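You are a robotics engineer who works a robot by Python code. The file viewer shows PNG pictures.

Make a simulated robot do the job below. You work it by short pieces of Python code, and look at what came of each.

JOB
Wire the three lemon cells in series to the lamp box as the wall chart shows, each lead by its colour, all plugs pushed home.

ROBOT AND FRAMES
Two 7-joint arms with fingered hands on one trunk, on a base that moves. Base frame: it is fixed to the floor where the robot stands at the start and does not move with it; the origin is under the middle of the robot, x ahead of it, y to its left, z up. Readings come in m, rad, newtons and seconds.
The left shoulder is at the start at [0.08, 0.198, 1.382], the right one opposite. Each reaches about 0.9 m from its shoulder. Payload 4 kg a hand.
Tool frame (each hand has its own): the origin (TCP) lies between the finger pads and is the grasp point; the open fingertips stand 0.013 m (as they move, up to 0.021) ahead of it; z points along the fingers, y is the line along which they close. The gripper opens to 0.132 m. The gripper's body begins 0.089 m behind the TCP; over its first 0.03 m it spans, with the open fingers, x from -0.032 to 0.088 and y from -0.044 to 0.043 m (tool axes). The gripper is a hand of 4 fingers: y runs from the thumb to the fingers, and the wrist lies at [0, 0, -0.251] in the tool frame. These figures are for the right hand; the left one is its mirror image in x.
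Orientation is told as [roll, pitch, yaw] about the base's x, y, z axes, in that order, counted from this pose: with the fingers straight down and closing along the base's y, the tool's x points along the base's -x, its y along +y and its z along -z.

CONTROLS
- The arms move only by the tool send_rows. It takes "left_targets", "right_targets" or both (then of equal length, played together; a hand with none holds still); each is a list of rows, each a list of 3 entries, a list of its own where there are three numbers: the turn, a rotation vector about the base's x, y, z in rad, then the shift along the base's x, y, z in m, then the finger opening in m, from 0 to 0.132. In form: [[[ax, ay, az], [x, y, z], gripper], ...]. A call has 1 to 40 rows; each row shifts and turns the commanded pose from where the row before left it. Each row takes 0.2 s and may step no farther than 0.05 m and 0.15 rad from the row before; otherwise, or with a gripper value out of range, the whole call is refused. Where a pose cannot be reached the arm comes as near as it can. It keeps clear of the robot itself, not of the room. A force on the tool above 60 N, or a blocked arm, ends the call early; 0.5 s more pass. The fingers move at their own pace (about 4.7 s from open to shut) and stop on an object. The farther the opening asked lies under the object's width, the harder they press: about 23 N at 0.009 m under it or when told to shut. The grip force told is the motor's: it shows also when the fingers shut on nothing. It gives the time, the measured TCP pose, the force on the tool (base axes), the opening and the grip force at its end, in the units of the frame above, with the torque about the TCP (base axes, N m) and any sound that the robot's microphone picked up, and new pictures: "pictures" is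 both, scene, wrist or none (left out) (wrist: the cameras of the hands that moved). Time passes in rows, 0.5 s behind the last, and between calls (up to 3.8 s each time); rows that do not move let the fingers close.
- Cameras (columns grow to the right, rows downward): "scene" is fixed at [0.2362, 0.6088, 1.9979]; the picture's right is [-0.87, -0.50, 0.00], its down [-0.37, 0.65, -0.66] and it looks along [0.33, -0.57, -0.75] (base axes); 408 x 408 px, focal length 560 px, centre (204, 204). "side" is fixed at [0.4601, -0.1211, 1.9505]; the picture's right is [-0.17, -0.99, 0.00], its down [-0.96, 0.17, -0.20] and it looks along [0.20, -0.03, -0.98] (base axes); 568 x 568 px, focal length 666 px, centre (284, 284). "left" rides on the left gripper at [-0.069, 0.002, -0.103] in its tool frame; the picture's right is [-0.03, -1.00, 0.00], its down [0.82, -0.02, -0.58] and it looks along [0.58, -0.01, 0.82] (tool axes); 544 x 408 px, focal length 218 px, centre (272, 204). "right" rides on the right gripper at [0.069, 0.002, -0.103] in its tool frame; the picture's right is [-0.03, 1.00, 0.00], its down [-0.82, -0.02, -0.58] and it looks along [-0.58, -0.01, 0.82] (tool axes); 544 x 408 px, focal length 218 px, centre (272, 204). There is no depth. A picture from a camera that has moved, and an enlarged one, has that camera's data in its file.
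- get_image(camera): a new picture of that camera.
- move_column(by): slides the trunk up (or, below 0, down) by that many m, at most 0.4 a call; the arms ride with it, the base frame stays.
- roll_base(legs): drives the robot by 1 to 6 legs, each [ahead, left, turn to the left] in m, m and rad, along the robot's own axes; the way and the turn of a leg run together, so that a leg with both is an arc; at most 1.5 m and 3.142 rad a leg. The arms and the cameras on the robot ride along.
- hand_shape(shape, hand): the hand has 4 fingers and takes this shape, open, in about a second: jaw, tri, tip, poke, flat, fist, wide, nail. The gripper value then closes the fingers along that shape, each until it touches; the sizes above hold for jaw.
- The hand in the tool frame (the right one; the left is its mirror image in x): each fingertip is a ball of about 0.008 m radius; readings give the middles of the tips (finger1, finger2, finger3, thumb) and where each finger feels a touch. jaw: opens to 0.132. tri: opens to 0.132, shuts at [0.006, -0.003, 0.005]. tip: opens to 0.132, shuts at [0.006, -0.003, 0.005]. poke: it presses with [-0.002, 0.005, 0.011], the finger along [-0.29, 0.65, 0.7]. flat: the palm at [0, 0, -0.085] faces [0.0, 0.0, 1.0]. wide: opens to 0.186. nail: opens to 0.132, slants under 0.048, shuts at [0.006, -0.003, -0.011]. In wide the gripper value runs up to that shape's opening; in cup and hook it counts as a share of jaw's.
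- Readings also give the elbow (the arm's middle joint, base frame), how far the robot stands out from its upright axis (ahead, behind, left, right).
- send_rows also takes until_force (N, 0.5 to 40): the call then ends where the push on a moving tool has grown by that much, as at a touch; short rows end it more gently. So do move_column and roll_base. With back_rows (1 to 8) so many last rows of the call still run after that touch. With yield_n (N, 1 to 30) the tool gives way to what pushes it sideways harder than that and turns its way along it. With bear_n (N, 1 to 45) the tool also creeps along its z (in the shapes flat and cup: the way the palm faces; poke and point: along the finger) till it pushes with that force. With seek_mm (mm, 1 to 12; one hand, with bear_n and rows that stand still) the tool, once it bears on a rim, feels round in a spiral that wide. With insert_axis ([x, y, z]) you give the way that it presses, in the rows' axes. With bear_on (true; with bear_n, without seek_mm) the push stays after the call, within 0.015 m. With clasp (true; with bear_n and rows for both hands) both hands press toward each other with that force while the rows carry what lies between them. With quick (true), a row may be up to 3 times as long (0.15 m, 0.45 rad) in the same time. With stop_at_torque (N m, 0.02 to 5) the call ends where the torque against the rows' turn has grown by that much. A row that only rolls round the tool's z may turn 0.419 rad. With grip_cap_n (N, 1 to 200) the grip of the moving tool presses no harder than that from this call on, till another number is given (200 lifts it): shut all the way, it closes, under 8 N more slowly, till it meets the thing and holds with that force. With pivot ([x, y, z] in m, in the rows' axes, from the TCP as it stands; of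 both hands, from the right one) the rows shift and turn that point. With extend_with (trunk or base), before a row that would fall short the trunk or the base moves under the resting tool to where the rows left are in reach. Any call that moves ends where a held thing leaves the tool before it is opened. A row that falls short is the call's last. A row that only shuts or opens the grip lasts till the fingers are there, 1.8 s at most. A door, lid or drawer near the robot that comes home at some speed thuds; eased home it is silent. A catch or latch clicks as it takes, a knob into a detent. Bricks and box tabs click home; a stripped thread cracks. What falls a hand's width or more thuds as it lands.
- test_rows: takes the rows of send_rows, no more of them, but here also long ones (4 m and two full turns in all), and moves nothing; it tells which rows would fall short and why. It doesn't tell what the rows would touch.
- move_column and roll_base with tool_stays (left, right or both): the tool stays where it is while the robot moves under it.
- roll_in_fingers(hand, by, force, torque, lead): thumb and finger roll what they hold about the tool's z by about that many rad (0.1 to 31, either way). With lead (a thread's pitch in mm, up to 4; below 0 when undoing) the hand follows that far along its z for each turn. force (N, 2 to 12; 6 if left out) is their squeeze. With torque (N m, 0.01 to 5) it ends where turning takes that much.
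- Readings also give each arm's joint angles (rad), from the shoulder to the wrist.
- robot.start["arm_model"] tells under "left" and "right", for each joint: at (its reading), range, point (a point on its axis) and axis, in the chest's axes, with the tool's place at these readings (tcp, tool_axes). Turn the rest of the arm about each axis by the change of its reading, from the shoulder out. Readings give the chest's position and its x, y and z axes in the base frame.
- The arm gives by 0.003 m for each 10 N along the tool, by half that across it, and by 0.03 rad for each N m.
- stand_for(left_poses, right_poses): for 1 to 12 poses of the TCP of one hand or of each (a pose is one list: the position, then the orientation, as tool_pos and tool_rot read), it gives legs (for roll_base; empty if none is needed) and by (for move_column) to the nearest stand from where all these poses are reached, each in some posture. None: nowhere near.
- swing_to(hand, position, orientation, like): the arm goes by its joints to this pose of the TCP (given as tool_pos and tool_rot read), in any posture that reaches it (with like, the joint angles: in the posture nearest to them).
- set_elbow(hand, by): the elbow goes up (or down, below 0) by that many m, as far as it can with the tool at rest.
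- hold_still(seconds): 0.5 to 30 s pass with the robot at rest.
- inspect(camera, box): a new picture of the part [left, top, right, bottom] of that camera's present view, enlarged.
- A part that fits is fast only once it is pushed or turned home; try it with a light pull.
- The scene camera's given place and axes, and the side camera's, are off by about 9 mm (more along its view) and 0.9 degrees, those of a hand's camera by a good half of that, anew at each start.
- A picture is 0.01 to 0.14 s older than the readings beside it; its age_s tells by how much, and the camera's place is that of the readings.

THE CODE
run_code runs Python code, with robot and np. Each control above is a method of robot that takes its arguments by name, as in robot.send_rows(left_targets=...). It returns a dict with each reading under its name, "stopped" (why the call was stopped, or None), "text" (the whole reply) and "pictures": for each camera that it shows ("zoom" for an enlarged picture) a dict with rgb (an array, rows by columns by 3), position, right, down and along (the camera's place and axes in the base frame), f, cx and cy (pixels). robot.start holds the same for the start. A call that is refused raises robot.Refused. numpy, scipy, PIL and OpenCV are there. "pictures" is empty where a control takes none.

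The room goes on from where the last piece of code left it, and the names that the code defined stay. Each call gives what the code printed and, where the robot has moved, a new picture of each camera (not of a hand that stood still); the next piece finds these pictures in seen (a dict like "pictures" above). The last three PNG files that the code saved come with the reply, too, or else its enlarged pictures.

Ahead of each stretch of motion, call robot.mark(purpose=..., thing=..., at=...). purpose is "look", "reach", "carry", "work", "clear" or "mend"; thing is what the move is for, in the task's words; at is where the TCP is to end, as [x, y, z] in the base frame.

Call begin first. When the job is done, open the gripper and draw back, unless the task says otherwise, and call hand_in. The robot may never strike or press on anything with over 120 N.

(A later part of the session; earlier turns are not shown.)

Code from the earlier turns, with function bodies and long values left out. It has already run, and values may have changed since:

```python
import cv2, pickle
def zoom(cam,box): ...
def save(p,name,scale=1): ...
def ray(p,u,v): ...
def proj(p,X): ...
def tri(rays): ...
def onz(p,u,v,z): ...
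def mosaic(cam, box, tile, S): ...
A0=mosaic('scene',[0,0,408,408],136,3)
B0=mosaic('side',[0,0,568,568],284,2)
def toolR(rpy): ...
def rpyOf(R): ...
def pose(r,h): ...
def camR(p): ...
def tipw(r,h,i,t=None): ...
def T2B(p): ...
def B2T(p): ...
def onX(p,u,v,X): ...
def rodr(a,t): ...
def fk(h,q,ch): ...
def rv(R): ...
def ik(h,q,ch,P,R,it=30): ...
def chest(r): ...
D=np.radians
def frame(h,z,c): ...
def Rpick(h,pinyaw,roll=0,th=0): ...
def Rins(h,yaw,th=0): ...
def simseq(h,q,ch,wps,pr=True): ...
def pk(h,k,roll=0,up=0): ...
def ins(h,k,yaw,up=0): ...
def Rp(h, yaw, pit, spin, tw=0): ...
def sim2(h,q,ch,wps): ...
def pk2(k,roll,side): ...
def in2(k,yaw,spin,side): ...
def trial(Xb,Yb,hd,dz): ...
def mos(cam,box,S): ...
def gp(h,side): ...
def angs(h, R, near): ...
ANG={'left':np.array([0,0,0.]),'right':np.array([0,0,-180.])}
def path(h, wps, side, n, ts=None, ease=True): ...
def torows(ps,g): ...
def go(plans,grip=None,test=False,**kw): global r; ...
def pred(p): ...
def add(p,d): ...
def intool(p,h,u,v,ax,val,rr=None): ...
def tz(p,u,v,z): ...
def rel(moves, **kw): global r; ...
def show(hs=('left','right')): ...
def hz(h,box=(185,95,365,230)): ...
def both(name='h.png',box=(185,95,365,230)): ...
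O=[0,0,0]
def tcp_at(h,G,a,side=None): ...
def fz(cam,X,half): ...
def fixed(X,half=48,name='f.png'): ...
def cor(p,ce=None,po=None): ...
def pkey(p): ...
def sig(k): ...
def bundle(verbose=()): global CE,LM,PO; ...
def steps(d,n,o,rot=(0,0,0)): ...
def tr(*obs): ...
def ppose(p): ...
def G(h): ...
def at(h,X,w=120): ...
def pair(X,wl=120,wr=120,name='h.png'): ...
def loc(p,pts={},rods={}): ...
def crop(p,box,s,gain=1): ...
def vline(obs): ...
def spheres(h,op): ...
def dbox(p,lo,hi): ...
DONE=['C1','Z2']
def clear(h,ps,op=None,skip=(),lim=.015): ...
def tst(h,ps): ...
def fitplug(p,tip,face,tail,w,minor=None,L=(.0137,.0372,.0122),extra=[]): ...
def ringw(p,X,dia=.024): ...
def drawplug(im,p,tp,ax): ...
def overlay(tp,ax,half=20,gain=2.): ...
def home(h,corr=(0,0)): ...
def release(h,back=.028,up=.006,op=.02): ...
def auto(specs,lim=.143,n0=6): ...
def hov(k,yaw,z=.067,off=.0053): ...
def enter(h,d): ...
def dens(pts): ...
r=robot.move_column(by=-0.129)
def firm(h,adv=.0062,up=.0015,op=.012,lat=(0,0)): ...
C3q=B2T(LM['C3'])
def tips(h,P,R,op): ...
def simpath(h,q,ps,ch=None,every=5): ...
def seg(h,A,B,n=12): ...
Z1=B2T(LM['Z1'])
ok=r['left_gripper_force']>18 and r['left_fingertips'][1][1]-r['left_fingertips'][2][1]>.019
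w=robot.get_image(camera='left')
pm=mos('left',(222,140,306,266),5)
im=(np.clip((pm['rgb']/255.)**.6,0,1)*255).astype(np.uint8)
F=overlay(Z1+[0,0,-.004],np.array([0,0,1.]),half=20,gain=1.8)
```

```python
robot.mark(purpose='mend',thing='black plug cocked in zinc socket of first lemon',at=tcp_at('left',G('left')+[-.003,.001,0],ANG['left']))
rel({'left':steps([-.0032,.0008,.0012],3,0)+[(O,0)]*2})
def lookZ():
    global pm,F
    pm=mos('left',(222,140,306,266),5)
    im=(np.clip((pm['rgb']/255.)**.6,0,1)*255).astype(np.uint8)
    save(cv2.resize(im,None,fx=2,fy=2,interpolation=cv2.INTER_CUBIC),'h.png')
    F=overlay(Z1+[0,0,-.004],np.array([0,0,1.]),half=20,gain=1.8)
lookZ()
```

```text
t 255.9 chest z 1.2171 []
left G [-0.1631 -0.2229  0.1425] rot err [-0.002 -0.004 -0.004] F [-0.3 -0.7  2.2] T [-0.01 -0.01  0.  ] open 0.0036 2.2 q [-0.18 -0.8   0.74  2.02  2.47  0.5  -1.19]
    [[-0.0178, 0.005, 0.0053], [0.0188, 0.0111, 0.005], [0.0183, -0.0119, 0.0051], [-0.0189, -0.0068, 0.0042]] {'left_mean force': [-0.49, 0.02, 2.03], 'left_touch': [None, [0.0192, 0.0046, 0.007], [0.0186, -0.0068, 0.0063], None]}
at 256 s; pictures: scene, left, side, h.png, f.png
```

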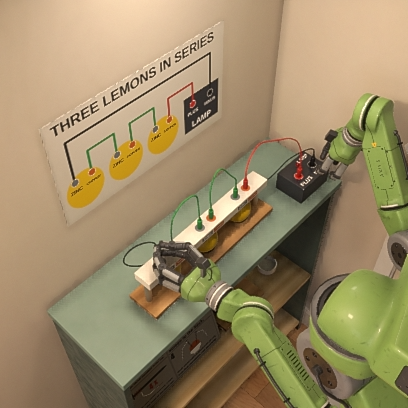

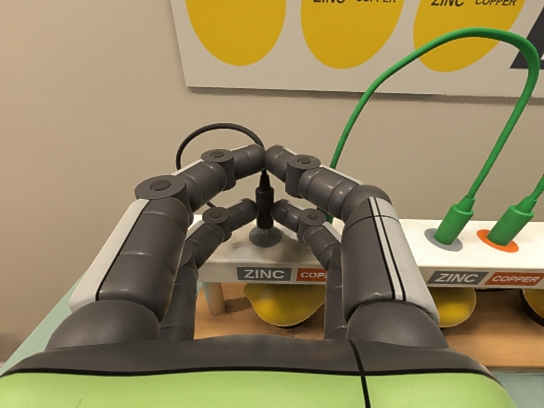

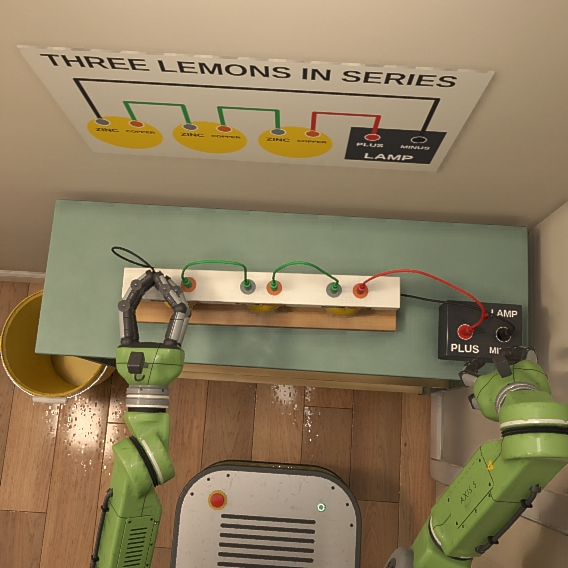

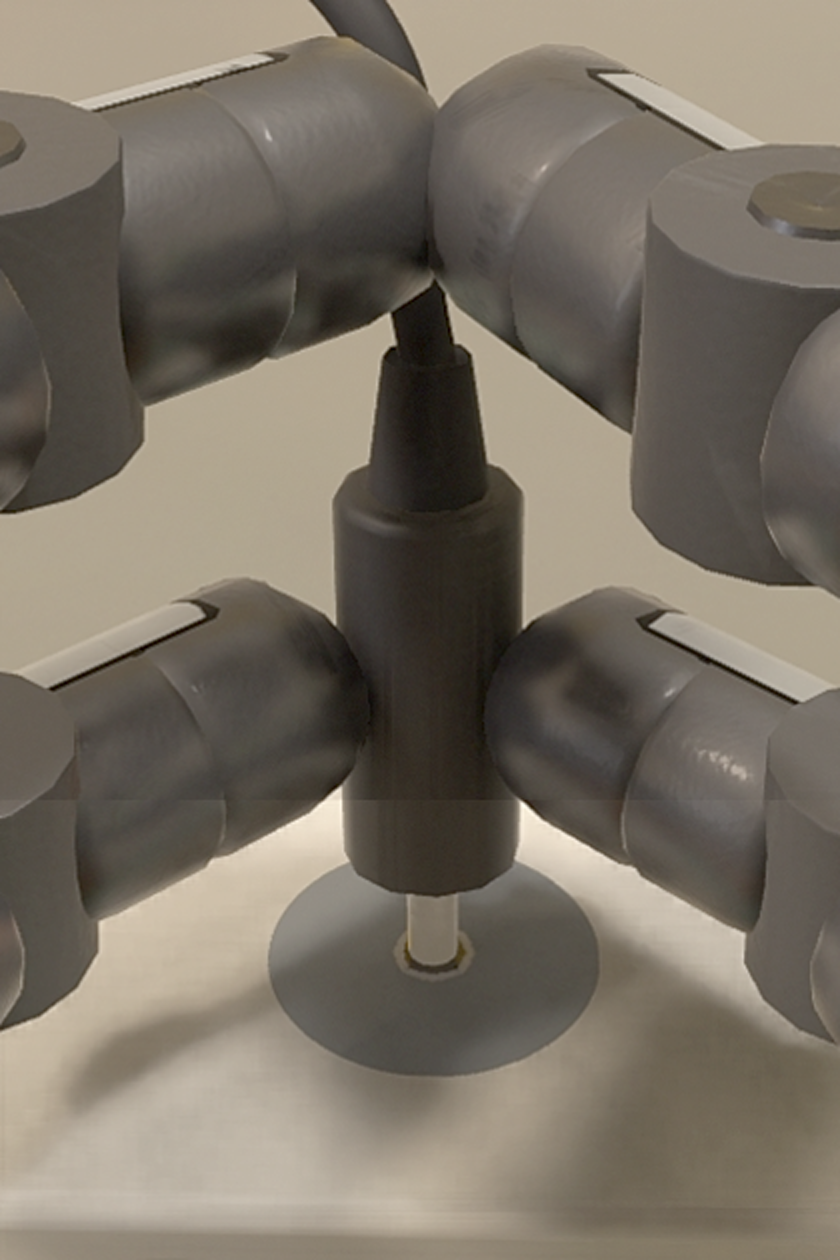

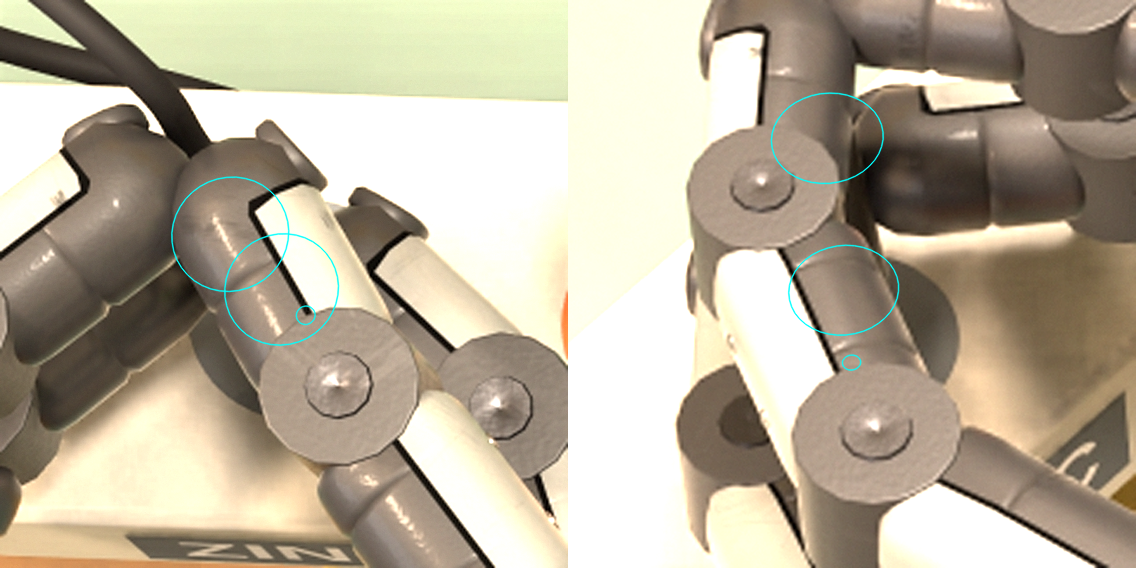

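```python
robot.mark(purpose='work',thing='black plug into zinc socket of first lemon',at=tcp_at('left',Z1+[-.003,0,.014],ANG['left']))
rel({'left':steps([-.0009,-.0006,-.001],2,0)+steps([0,0,-.0042],4,0)},until_force=9)
lookZ()
```

```text
t 257.6 chest z 1.2171 []
left G [-0.1646 -0.2235  0.137 ] rot err [-0.002 -0.004 -0.002] F [-0.8  0.   1.6] T [ 0.    0.   -0.03] open 0.0036 3.3 q [-0.19 -0.8   0.72  2.02  2.44  0.49 -1.16]
    [[-0.0178, 0.005, 0.0053], [0.0188, 0.0111, 0.005], [0.0183, -0.0119, 0.0051], [-0.0189, -0.0068, 0.0042]] {'left_touch': [None, [0.0188, 0.005, 0.0078], [0.0182, -0.006, 0.0066], None]}
at 258 s; pictures: scene, left, side, h.png, f.png
```

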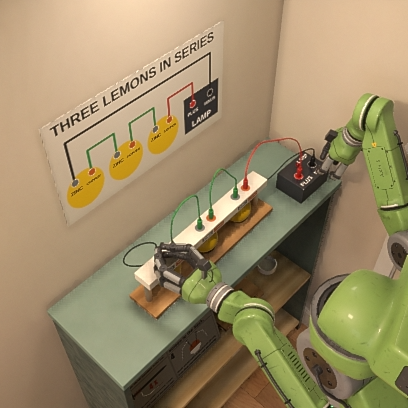

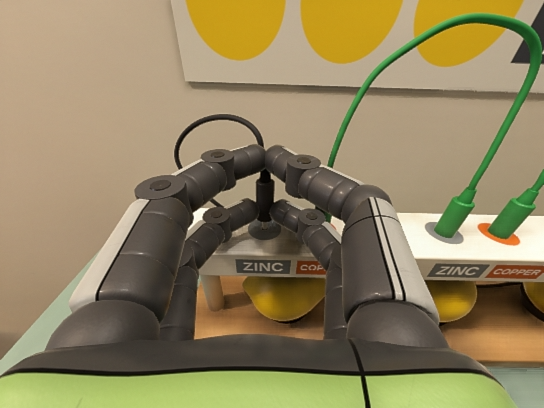

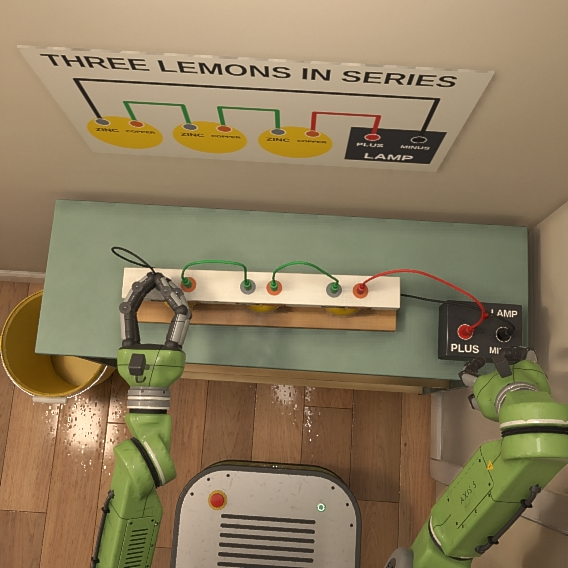

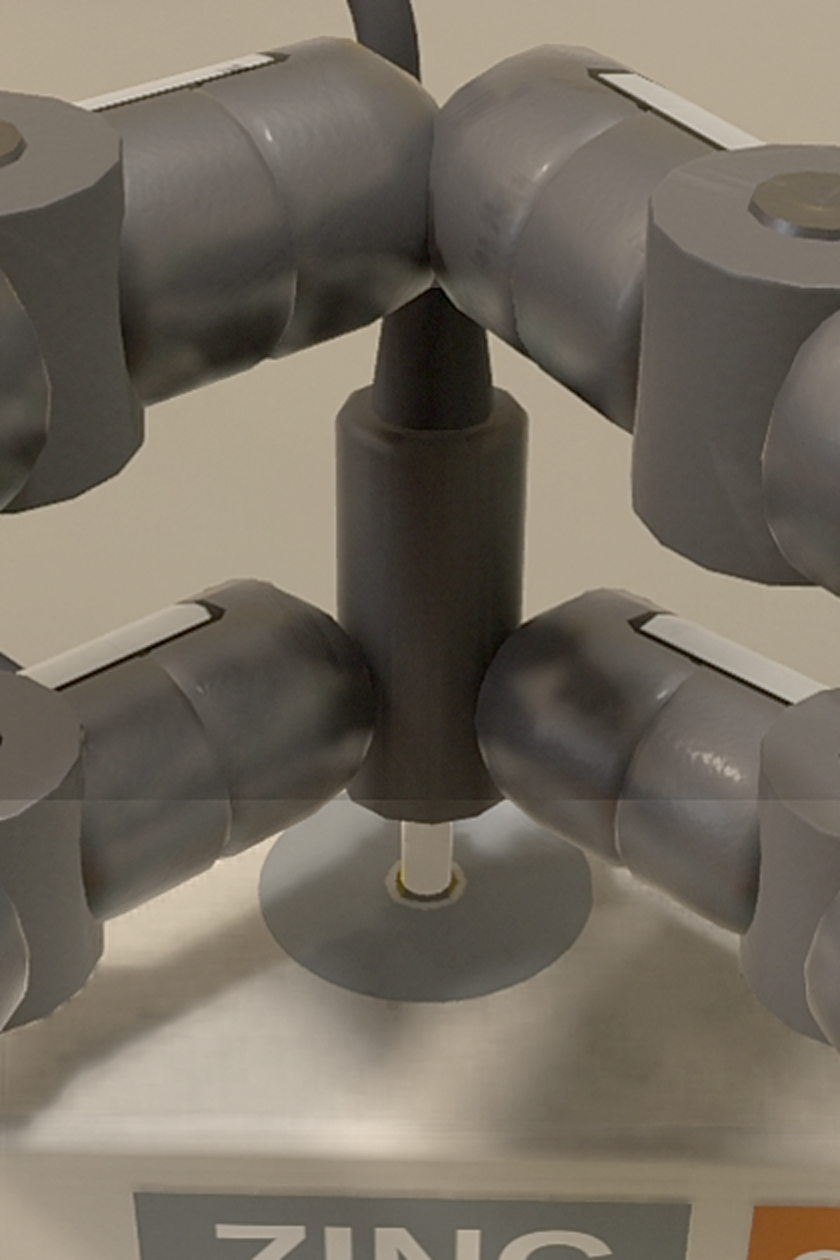

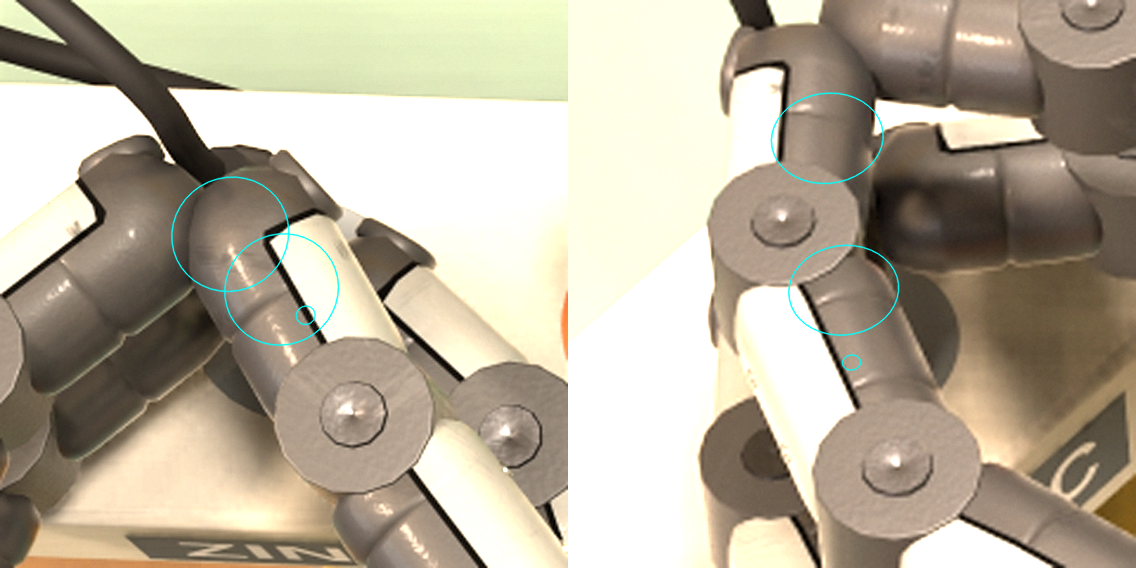

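```python
robot.mark(purpose='mend',thing='black plug in zinc socket of first lemon, new hold on its shoulder',at=tcp_at('left',Z1+[0,0,.046],ANG['left']))
clear('left',[pose(r,'left')],op=.021)
rel({'left':[([0,0,.0005],.020),([0,0,.0005],.020),([0,0,.001],.020)]})
lookZ()
```

```text
clear left {'bar': (0.0074, 'fing', 0), 'C1': (0.0018, 'fing', 0)}
t 259.2 chest z 1.2171 []
left G [-0.1632 -0.2234  0.1376] rot err [-0.002 -0.003 -0.006] F [ 0.3 -0.5 -0.2] T [-0.    0.02 -0.01] open 0.0218 0.1 q [-0.19 -0.8   0.73  2.02  2.45  0.49 -1.17]
    [[-0.0179, 0.0202, 0.0056], [0.0178, 0.0166, 0.005], [0.0171, -0.0182, 0.0056], [-0.0188, -0.0186, 0.0056]] {}
at 259 s; pictures: scene, left, side, h.png, f.png
```

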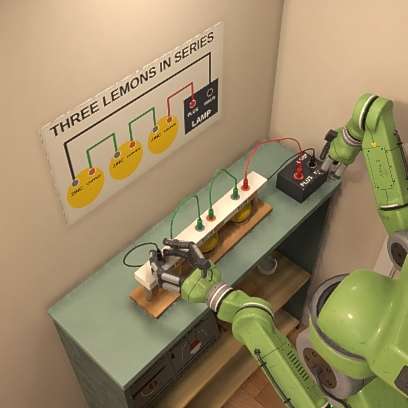

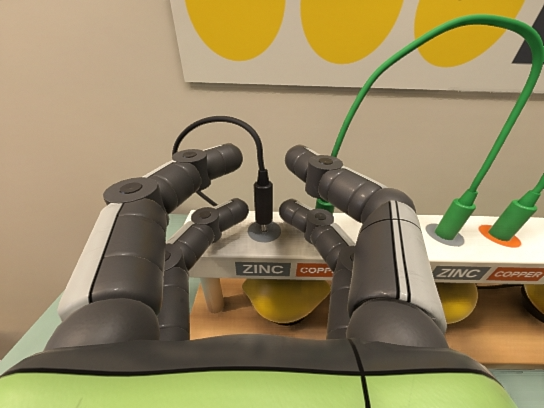

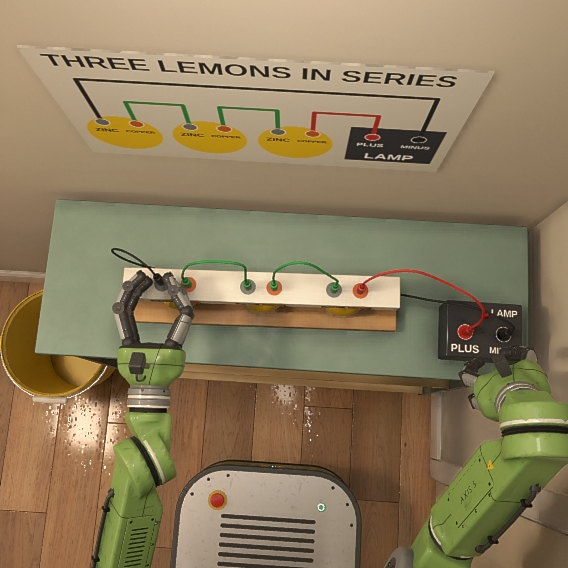

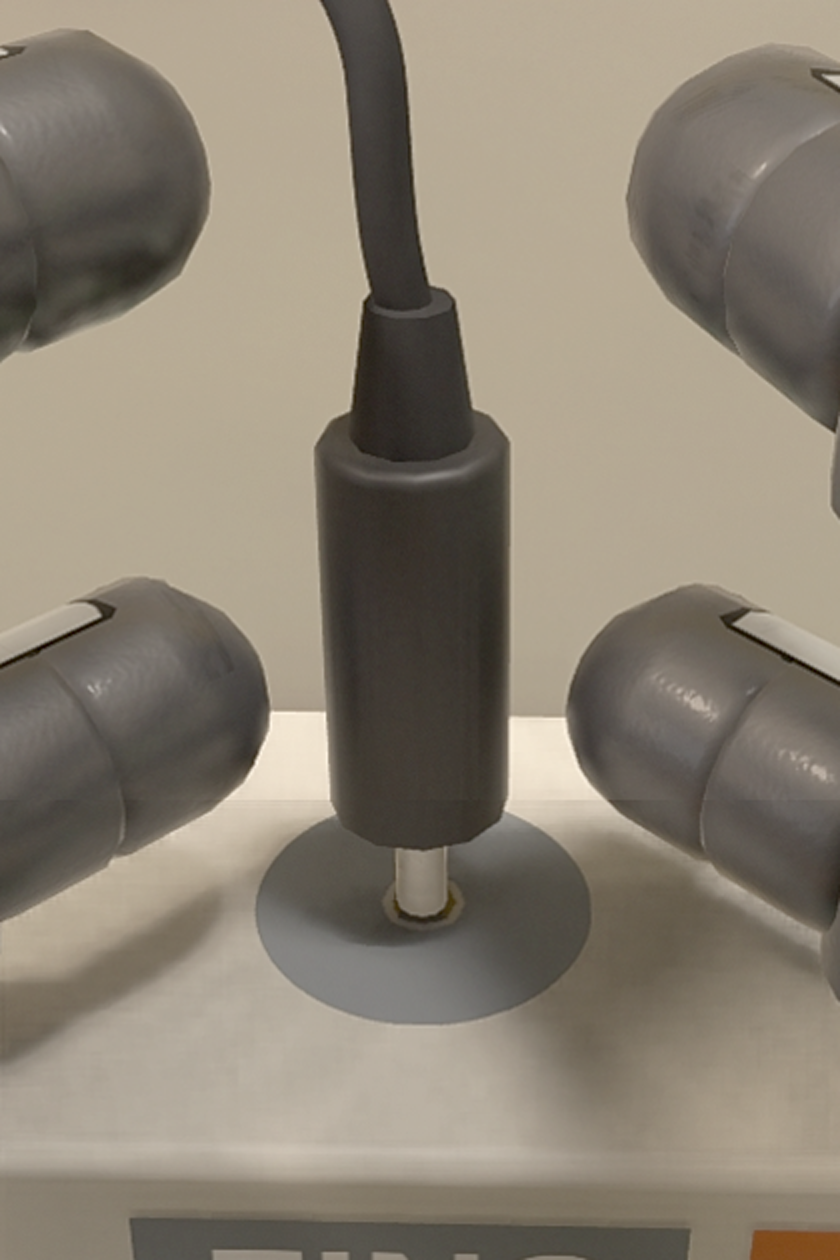

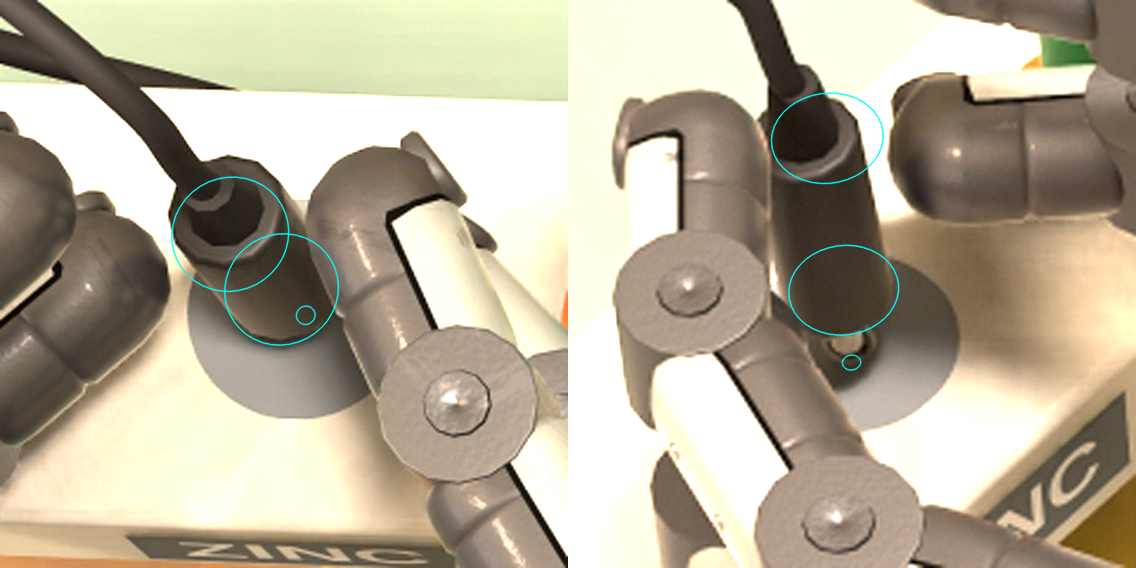

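```python
sh=tr((F[0],226,211),(F[1],807,138));rt=tr((F[0],209,188),(F[1],794,83));print(sh,rt)
g=rt[0]+[.0002,-.0003,.0005];d=g-G('left');print(d)
rel({'left':steps(d,5,.020)[:3]+steps(d,5,.014)[3:]})
lookZ()
```

```text
(array([-0.1591, -0.2222,  0.1544]), array([0.0001, 0.0001])) (array([-0.1584, -0.2221,  0.1637]), array([0.0001, 0.0001]))
[0.00499892 0.00100708 0.02658383]
t 260.7 chest z 1.2171 []
left G [-0.1585 -0.2211  0.1643] rot err [-0.002 -0.002 -0.003] F [ 0.2 -0.9 -0.4] T [ 0.   -0.02  0.01] open 0.0155 0.2 q [-0.17 -0.82  0.82  2.02  2.54  0.56 -1.3 ]
    [[-0.0184, 0.0087, 0.0034], [0.0183, 0.0111, 0.0031], [0.0176, -0.0095, 0.0046], [-0.0183, -0.0135, 0.0032]] {'left_touch': [None, [0.019, 0.0027, 0.0034], [0.0196, -0.0023, 0.0038], None]}
at 261 s; pictures: scene, left, side, h.png, f.png
```

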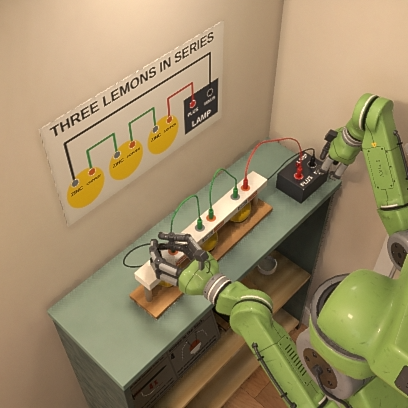

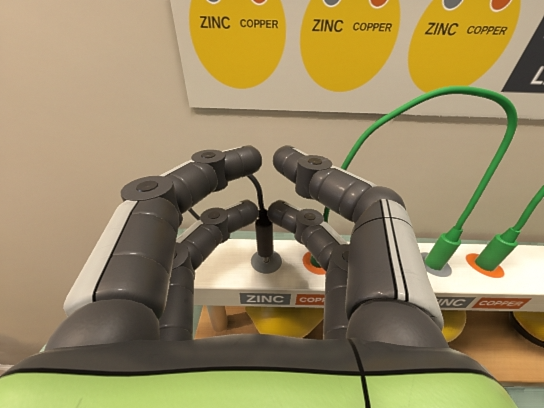

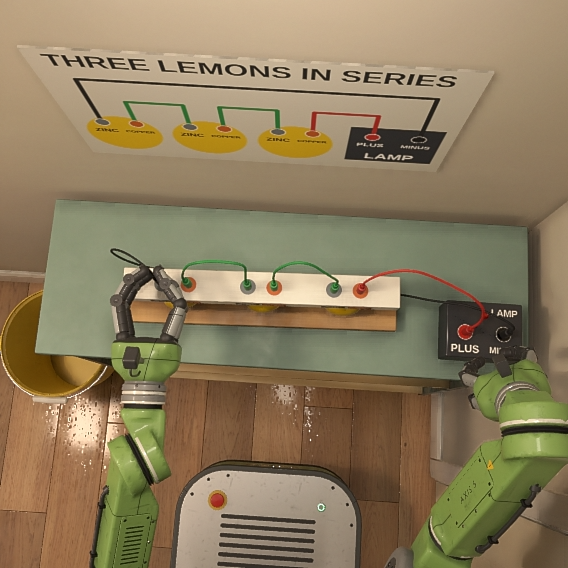

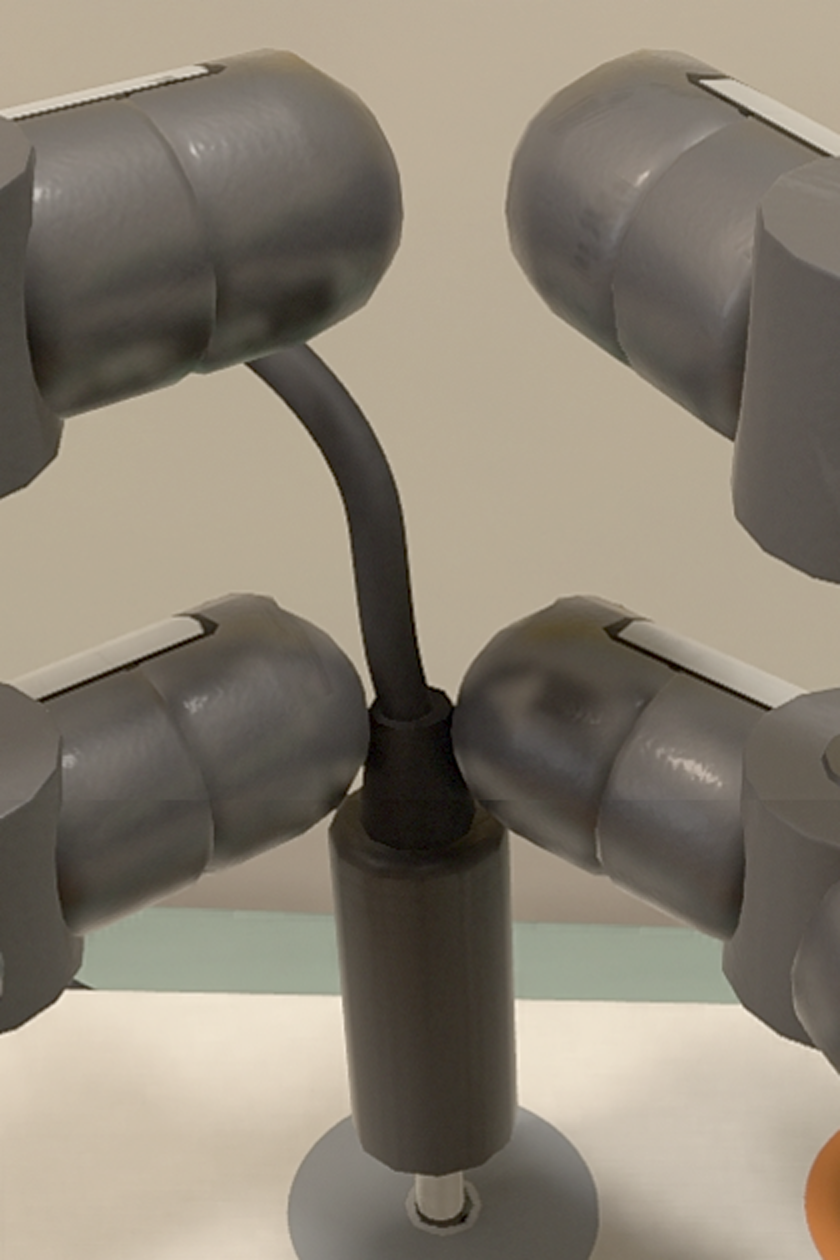

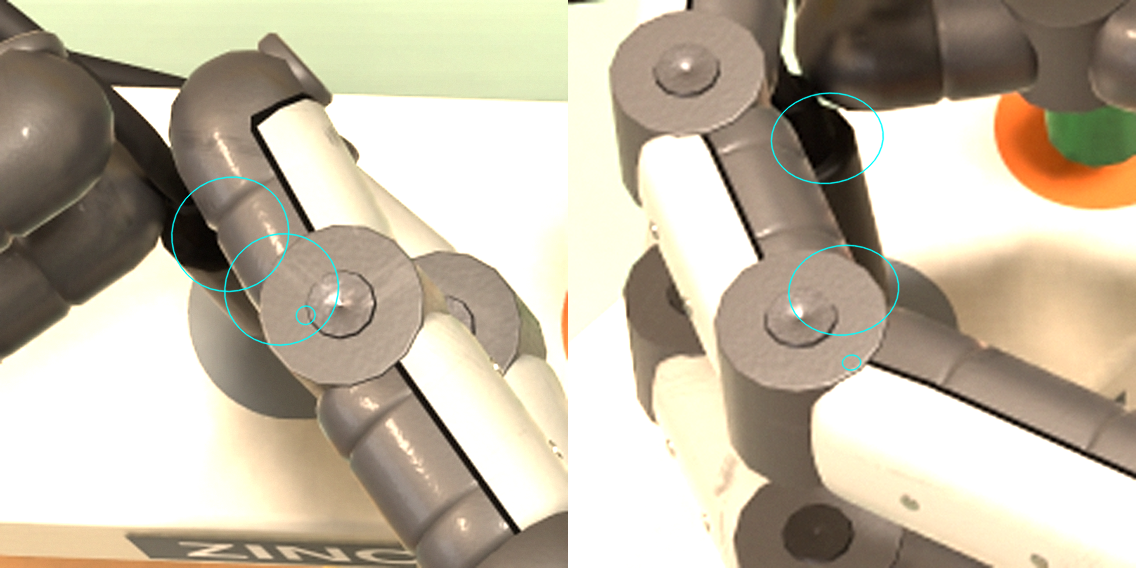

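```python
robot.mark(purpose='work',thing='black plug into zinc socket of first lemon',at=tcp_at('left',Z1+[0,0,.033],ANG['left']))
rel({'left':steps([-.0026,-.0018,-.003],4,0)+steps([0,0,-.016],10,0)},until_force=14)
lookZ();FL=fixed(LM['aLED'],50,'l.png')
```

```text
t 264.3 chest z 1.2154 ['heard: snap']
left G [-0.1617 -0.2244  0.1524] rot err [-0.001 -0.02  -0.006] F [ 1.6  0.9 11.9] T [-0.01 -0.08 -0.02] open 0.0 22.7 q [-0.19 -0.8   0.76  2.01  2.47  0.51 -1.2 ]
    [[-0.0174, 0.0079, 0.006], [0.0185, 0.0079, 0.0055], [0.0182, -0.0071, 0.004], [-0.0185, -0.0023, 0.006]] {'left_touch': [None, [0.0189, 0.0034, 0.0041], [0.0192, -0.0032, 0.0039], None]}
at 267 s; pictures: scene, left, side, h.png, f.png, l.png
```

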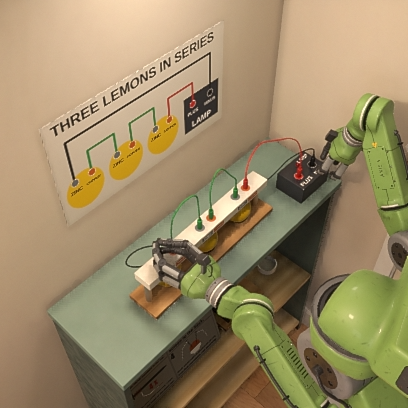

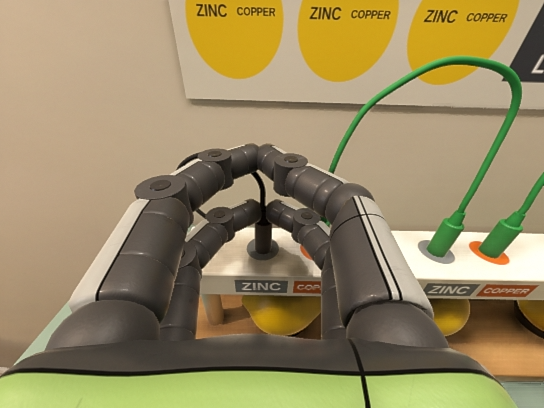

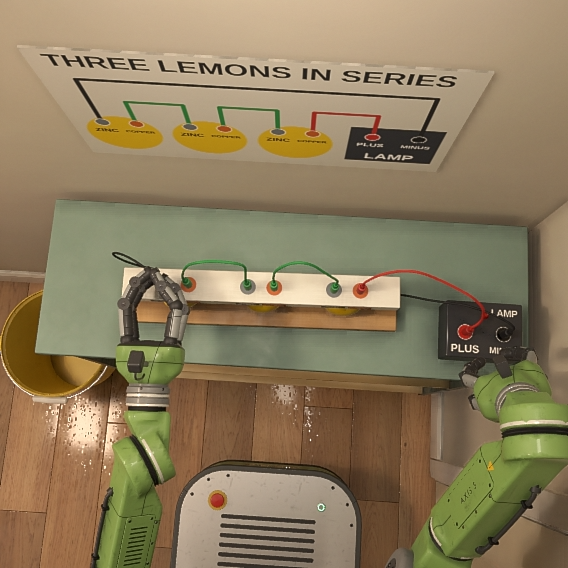

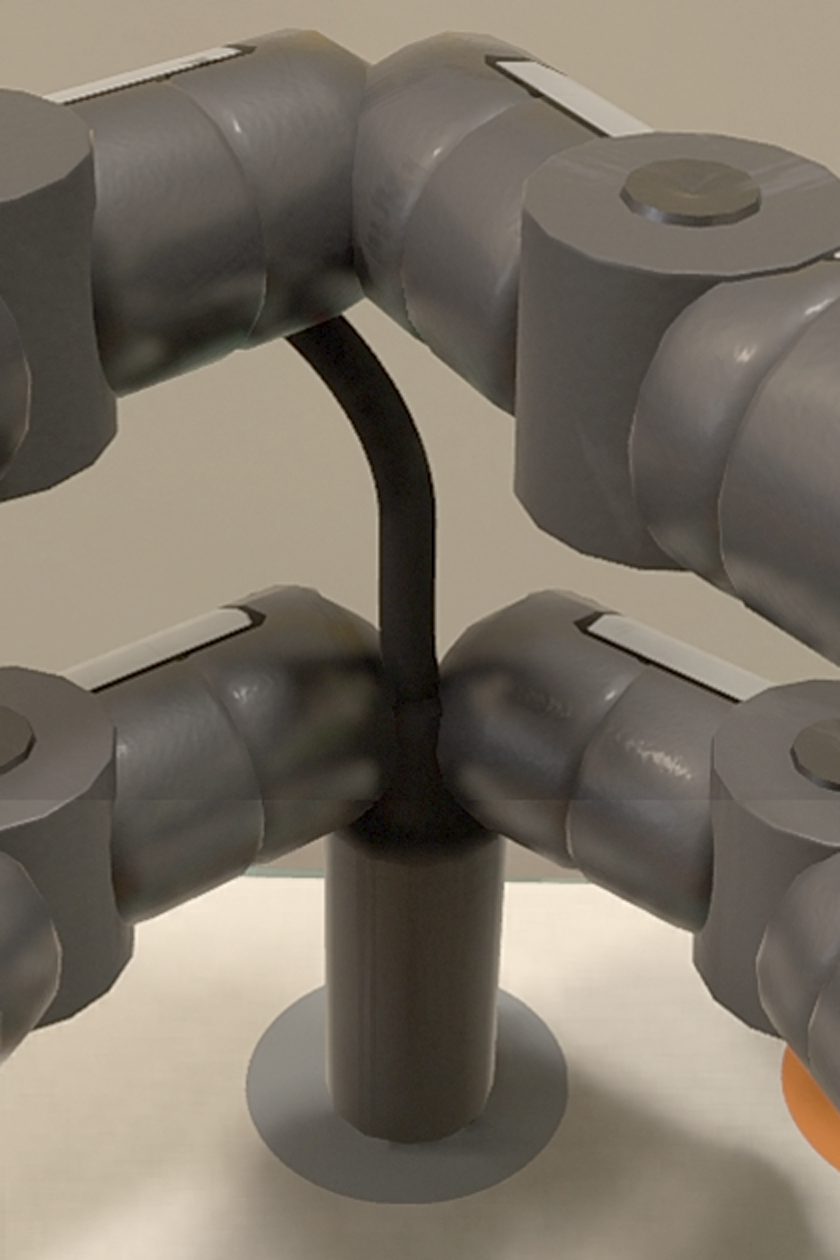

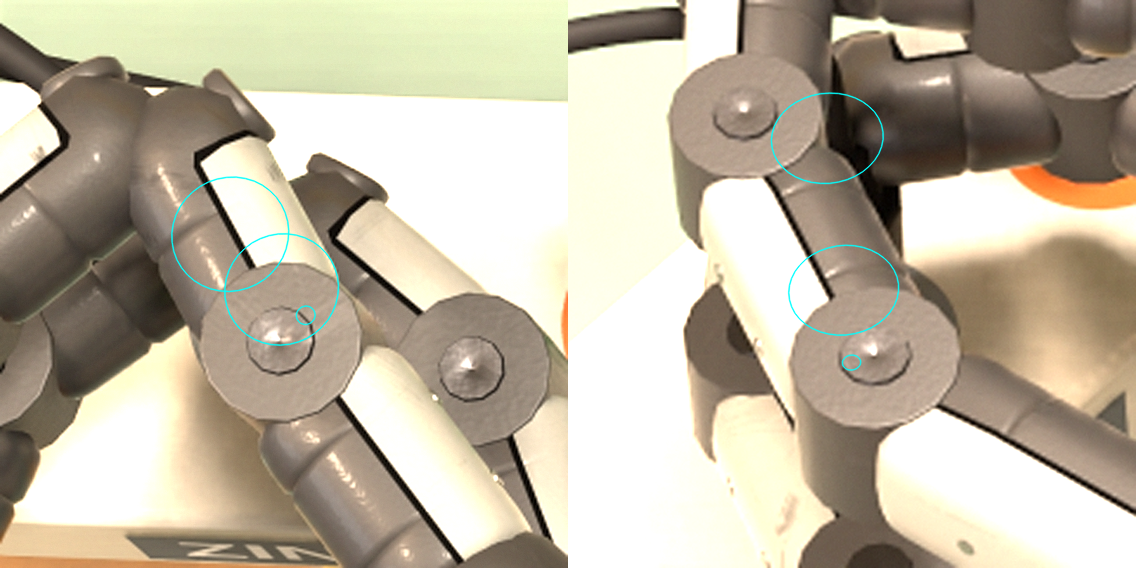

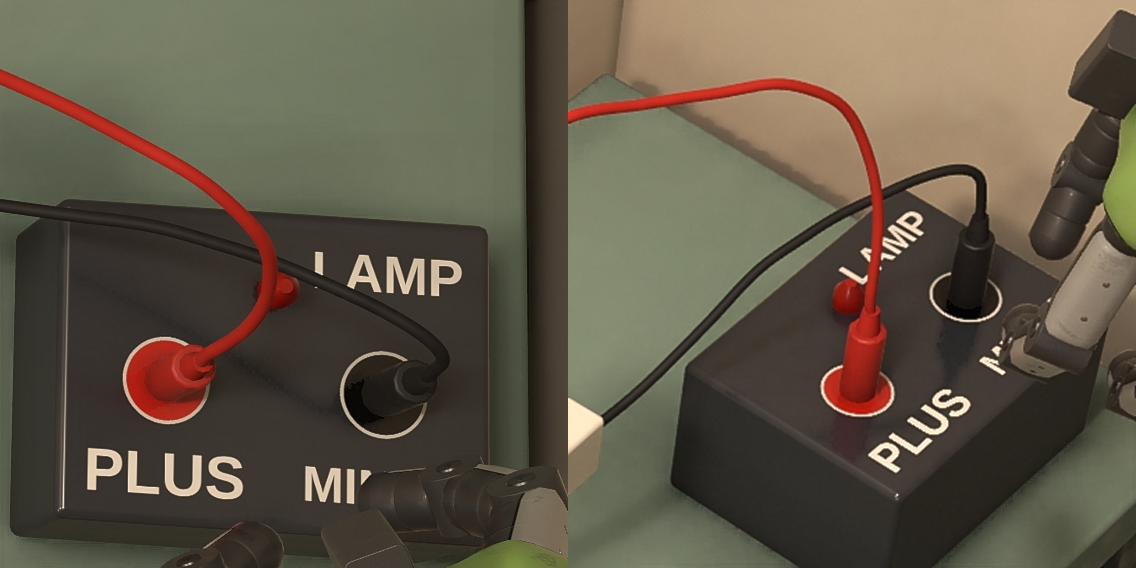

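```python
robot.mark(purpose='clear',thing='black plug in zinc socket of first lemon',at=tcp_at('left',G('left')+[-.06,-.003,.012],ANG['left']))
rel({'left':[([0,0,.002],.022),([0,0,.002],.022),([0,0,.001],.022),([0,0,.001],.022)]+steps([-.045,-.004,.008],5,.022,(0,0,D(3)))})
ANG['left']=np.array([5,90,0.]);DONE.append('Z1')
A=mos('scene',(140,130,340,290),6);save(np.clip(A['rgb']*1.25,0,255).astype(np.uint8),'a.png')
```

```text
t 269.4 chest z 1.215 []
left G [-0.2058 -0.2259  0.1594] rot err [-0.003  0.003  0.05 ] F [-0.3 -0.3  0.5] T [ 0.    0.03 -0.02] open 0.0218 0.0 q [-0.34 -0.89  0.68  2.2   2.12  0.68 -0.99]
    [[-0.0181, 0.0187, 0.0049], [0.0179, 0.0189, 0.0054], [0.0182, -0.0187, 0.0047], [-0.0193, -0.0189, 0.0042]] {}
at 269 s; pictures: scene, left, side, a.png
```

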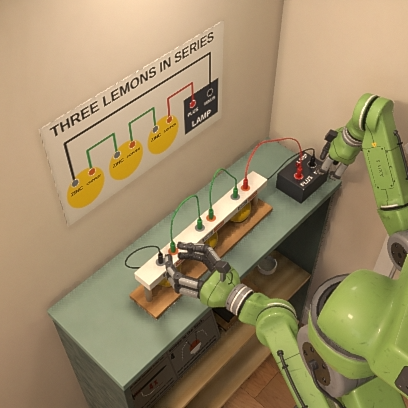

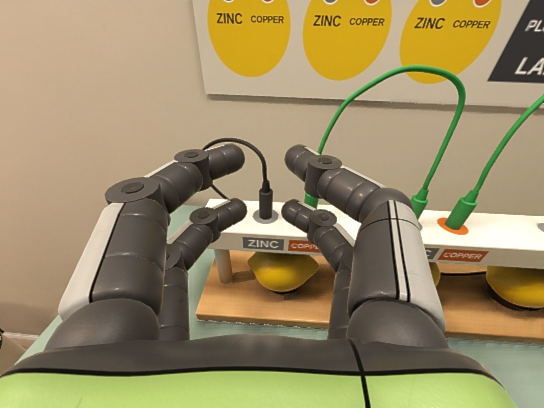

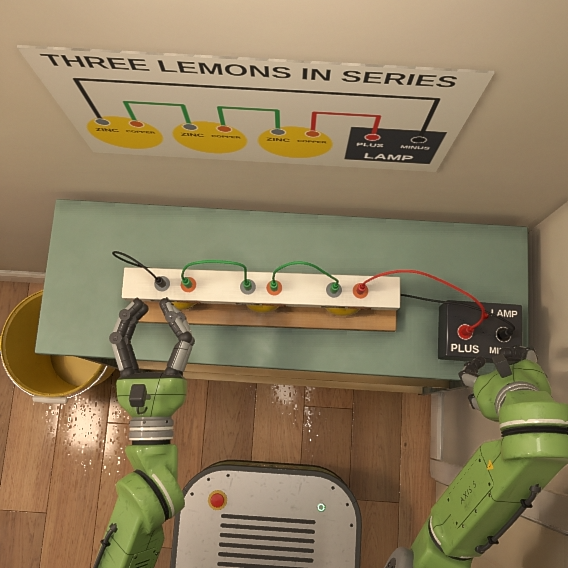

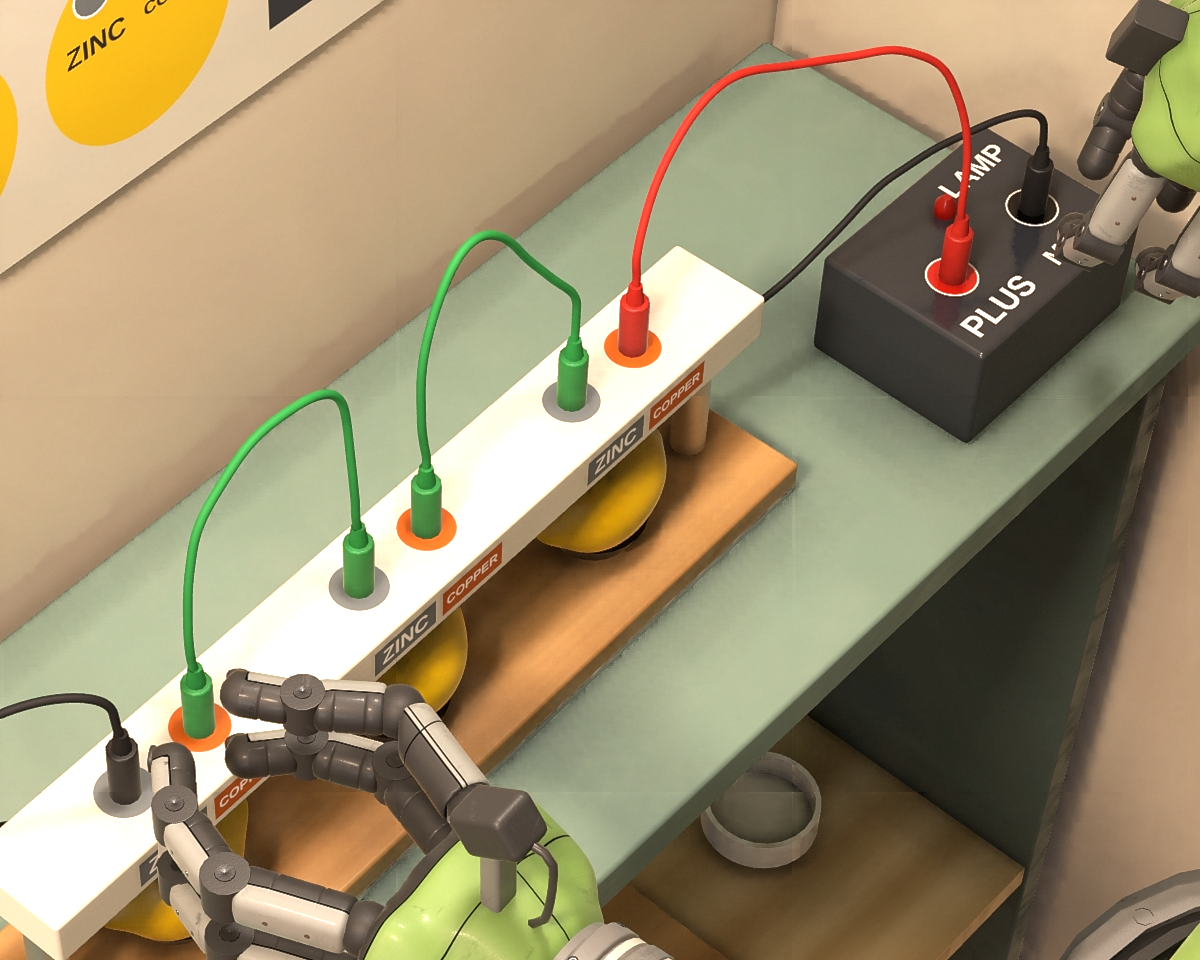

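```python
tiles=[]
an=np.linspace(0,6.283,60)
for k in ['Z1','C1','Z2','C2','Z3','C3','P','M']:
    c=B2T(LM[k]) if k!='C3' else C3q
    q=fz('scene',T2B(c+[0,0,.014]),11);im=(np.clip((np.asarray(q['rgb'])/255.)**.65,0,1)*255).astype(np.uint8).copy()
    for hh,rad in ((0,.012),(0,.0061),(.028,.0061)):
        for u in proj(cor(q),np.array([T2B(c+[rad*np.cos(t),rad*np.sin(t),hh]) for t in an[::2]])): cv2.circle(im,tuple((u*8-4).astype(int)),10,(0,255,255),-1,cv2.LINE_AA,3)
    cv2.putText(im,k,(8,30),0,1,(0,0,255),2);tiles.append(im)
save(np.vstack([np.hstack(tiles[:4]),np.hstack(tiles[4:])]),'a.png')
L=[]
for P0,cam,S in ((A0,'scene',3),(B0,'side',2)):
    c=proj(cor(P0),LM['aLED']);x,y=(c/S).round().astype(int)
    L.append(cv2.resize(np.asarray(P0['rgb']).astype(np.uint8)[(y-20)*S:(y+20)*S,(x-20)*S:(x+20)*S],(380,380),interpolation=cv2.INTER_CUBIC))
    L.append(cv2.resize(np.asarray(zoom(cam,[x-20,y-20,x+20,y+20])['rgb']).astype(np.uint8),(380,380)))
save(np.hstack(L),'l.png')
w=mos('side',(10,40,500,180),3);save(w['rgb'],'c.png')
```

```text
at 269 s; pictures: a.png, l.png, c.png
```

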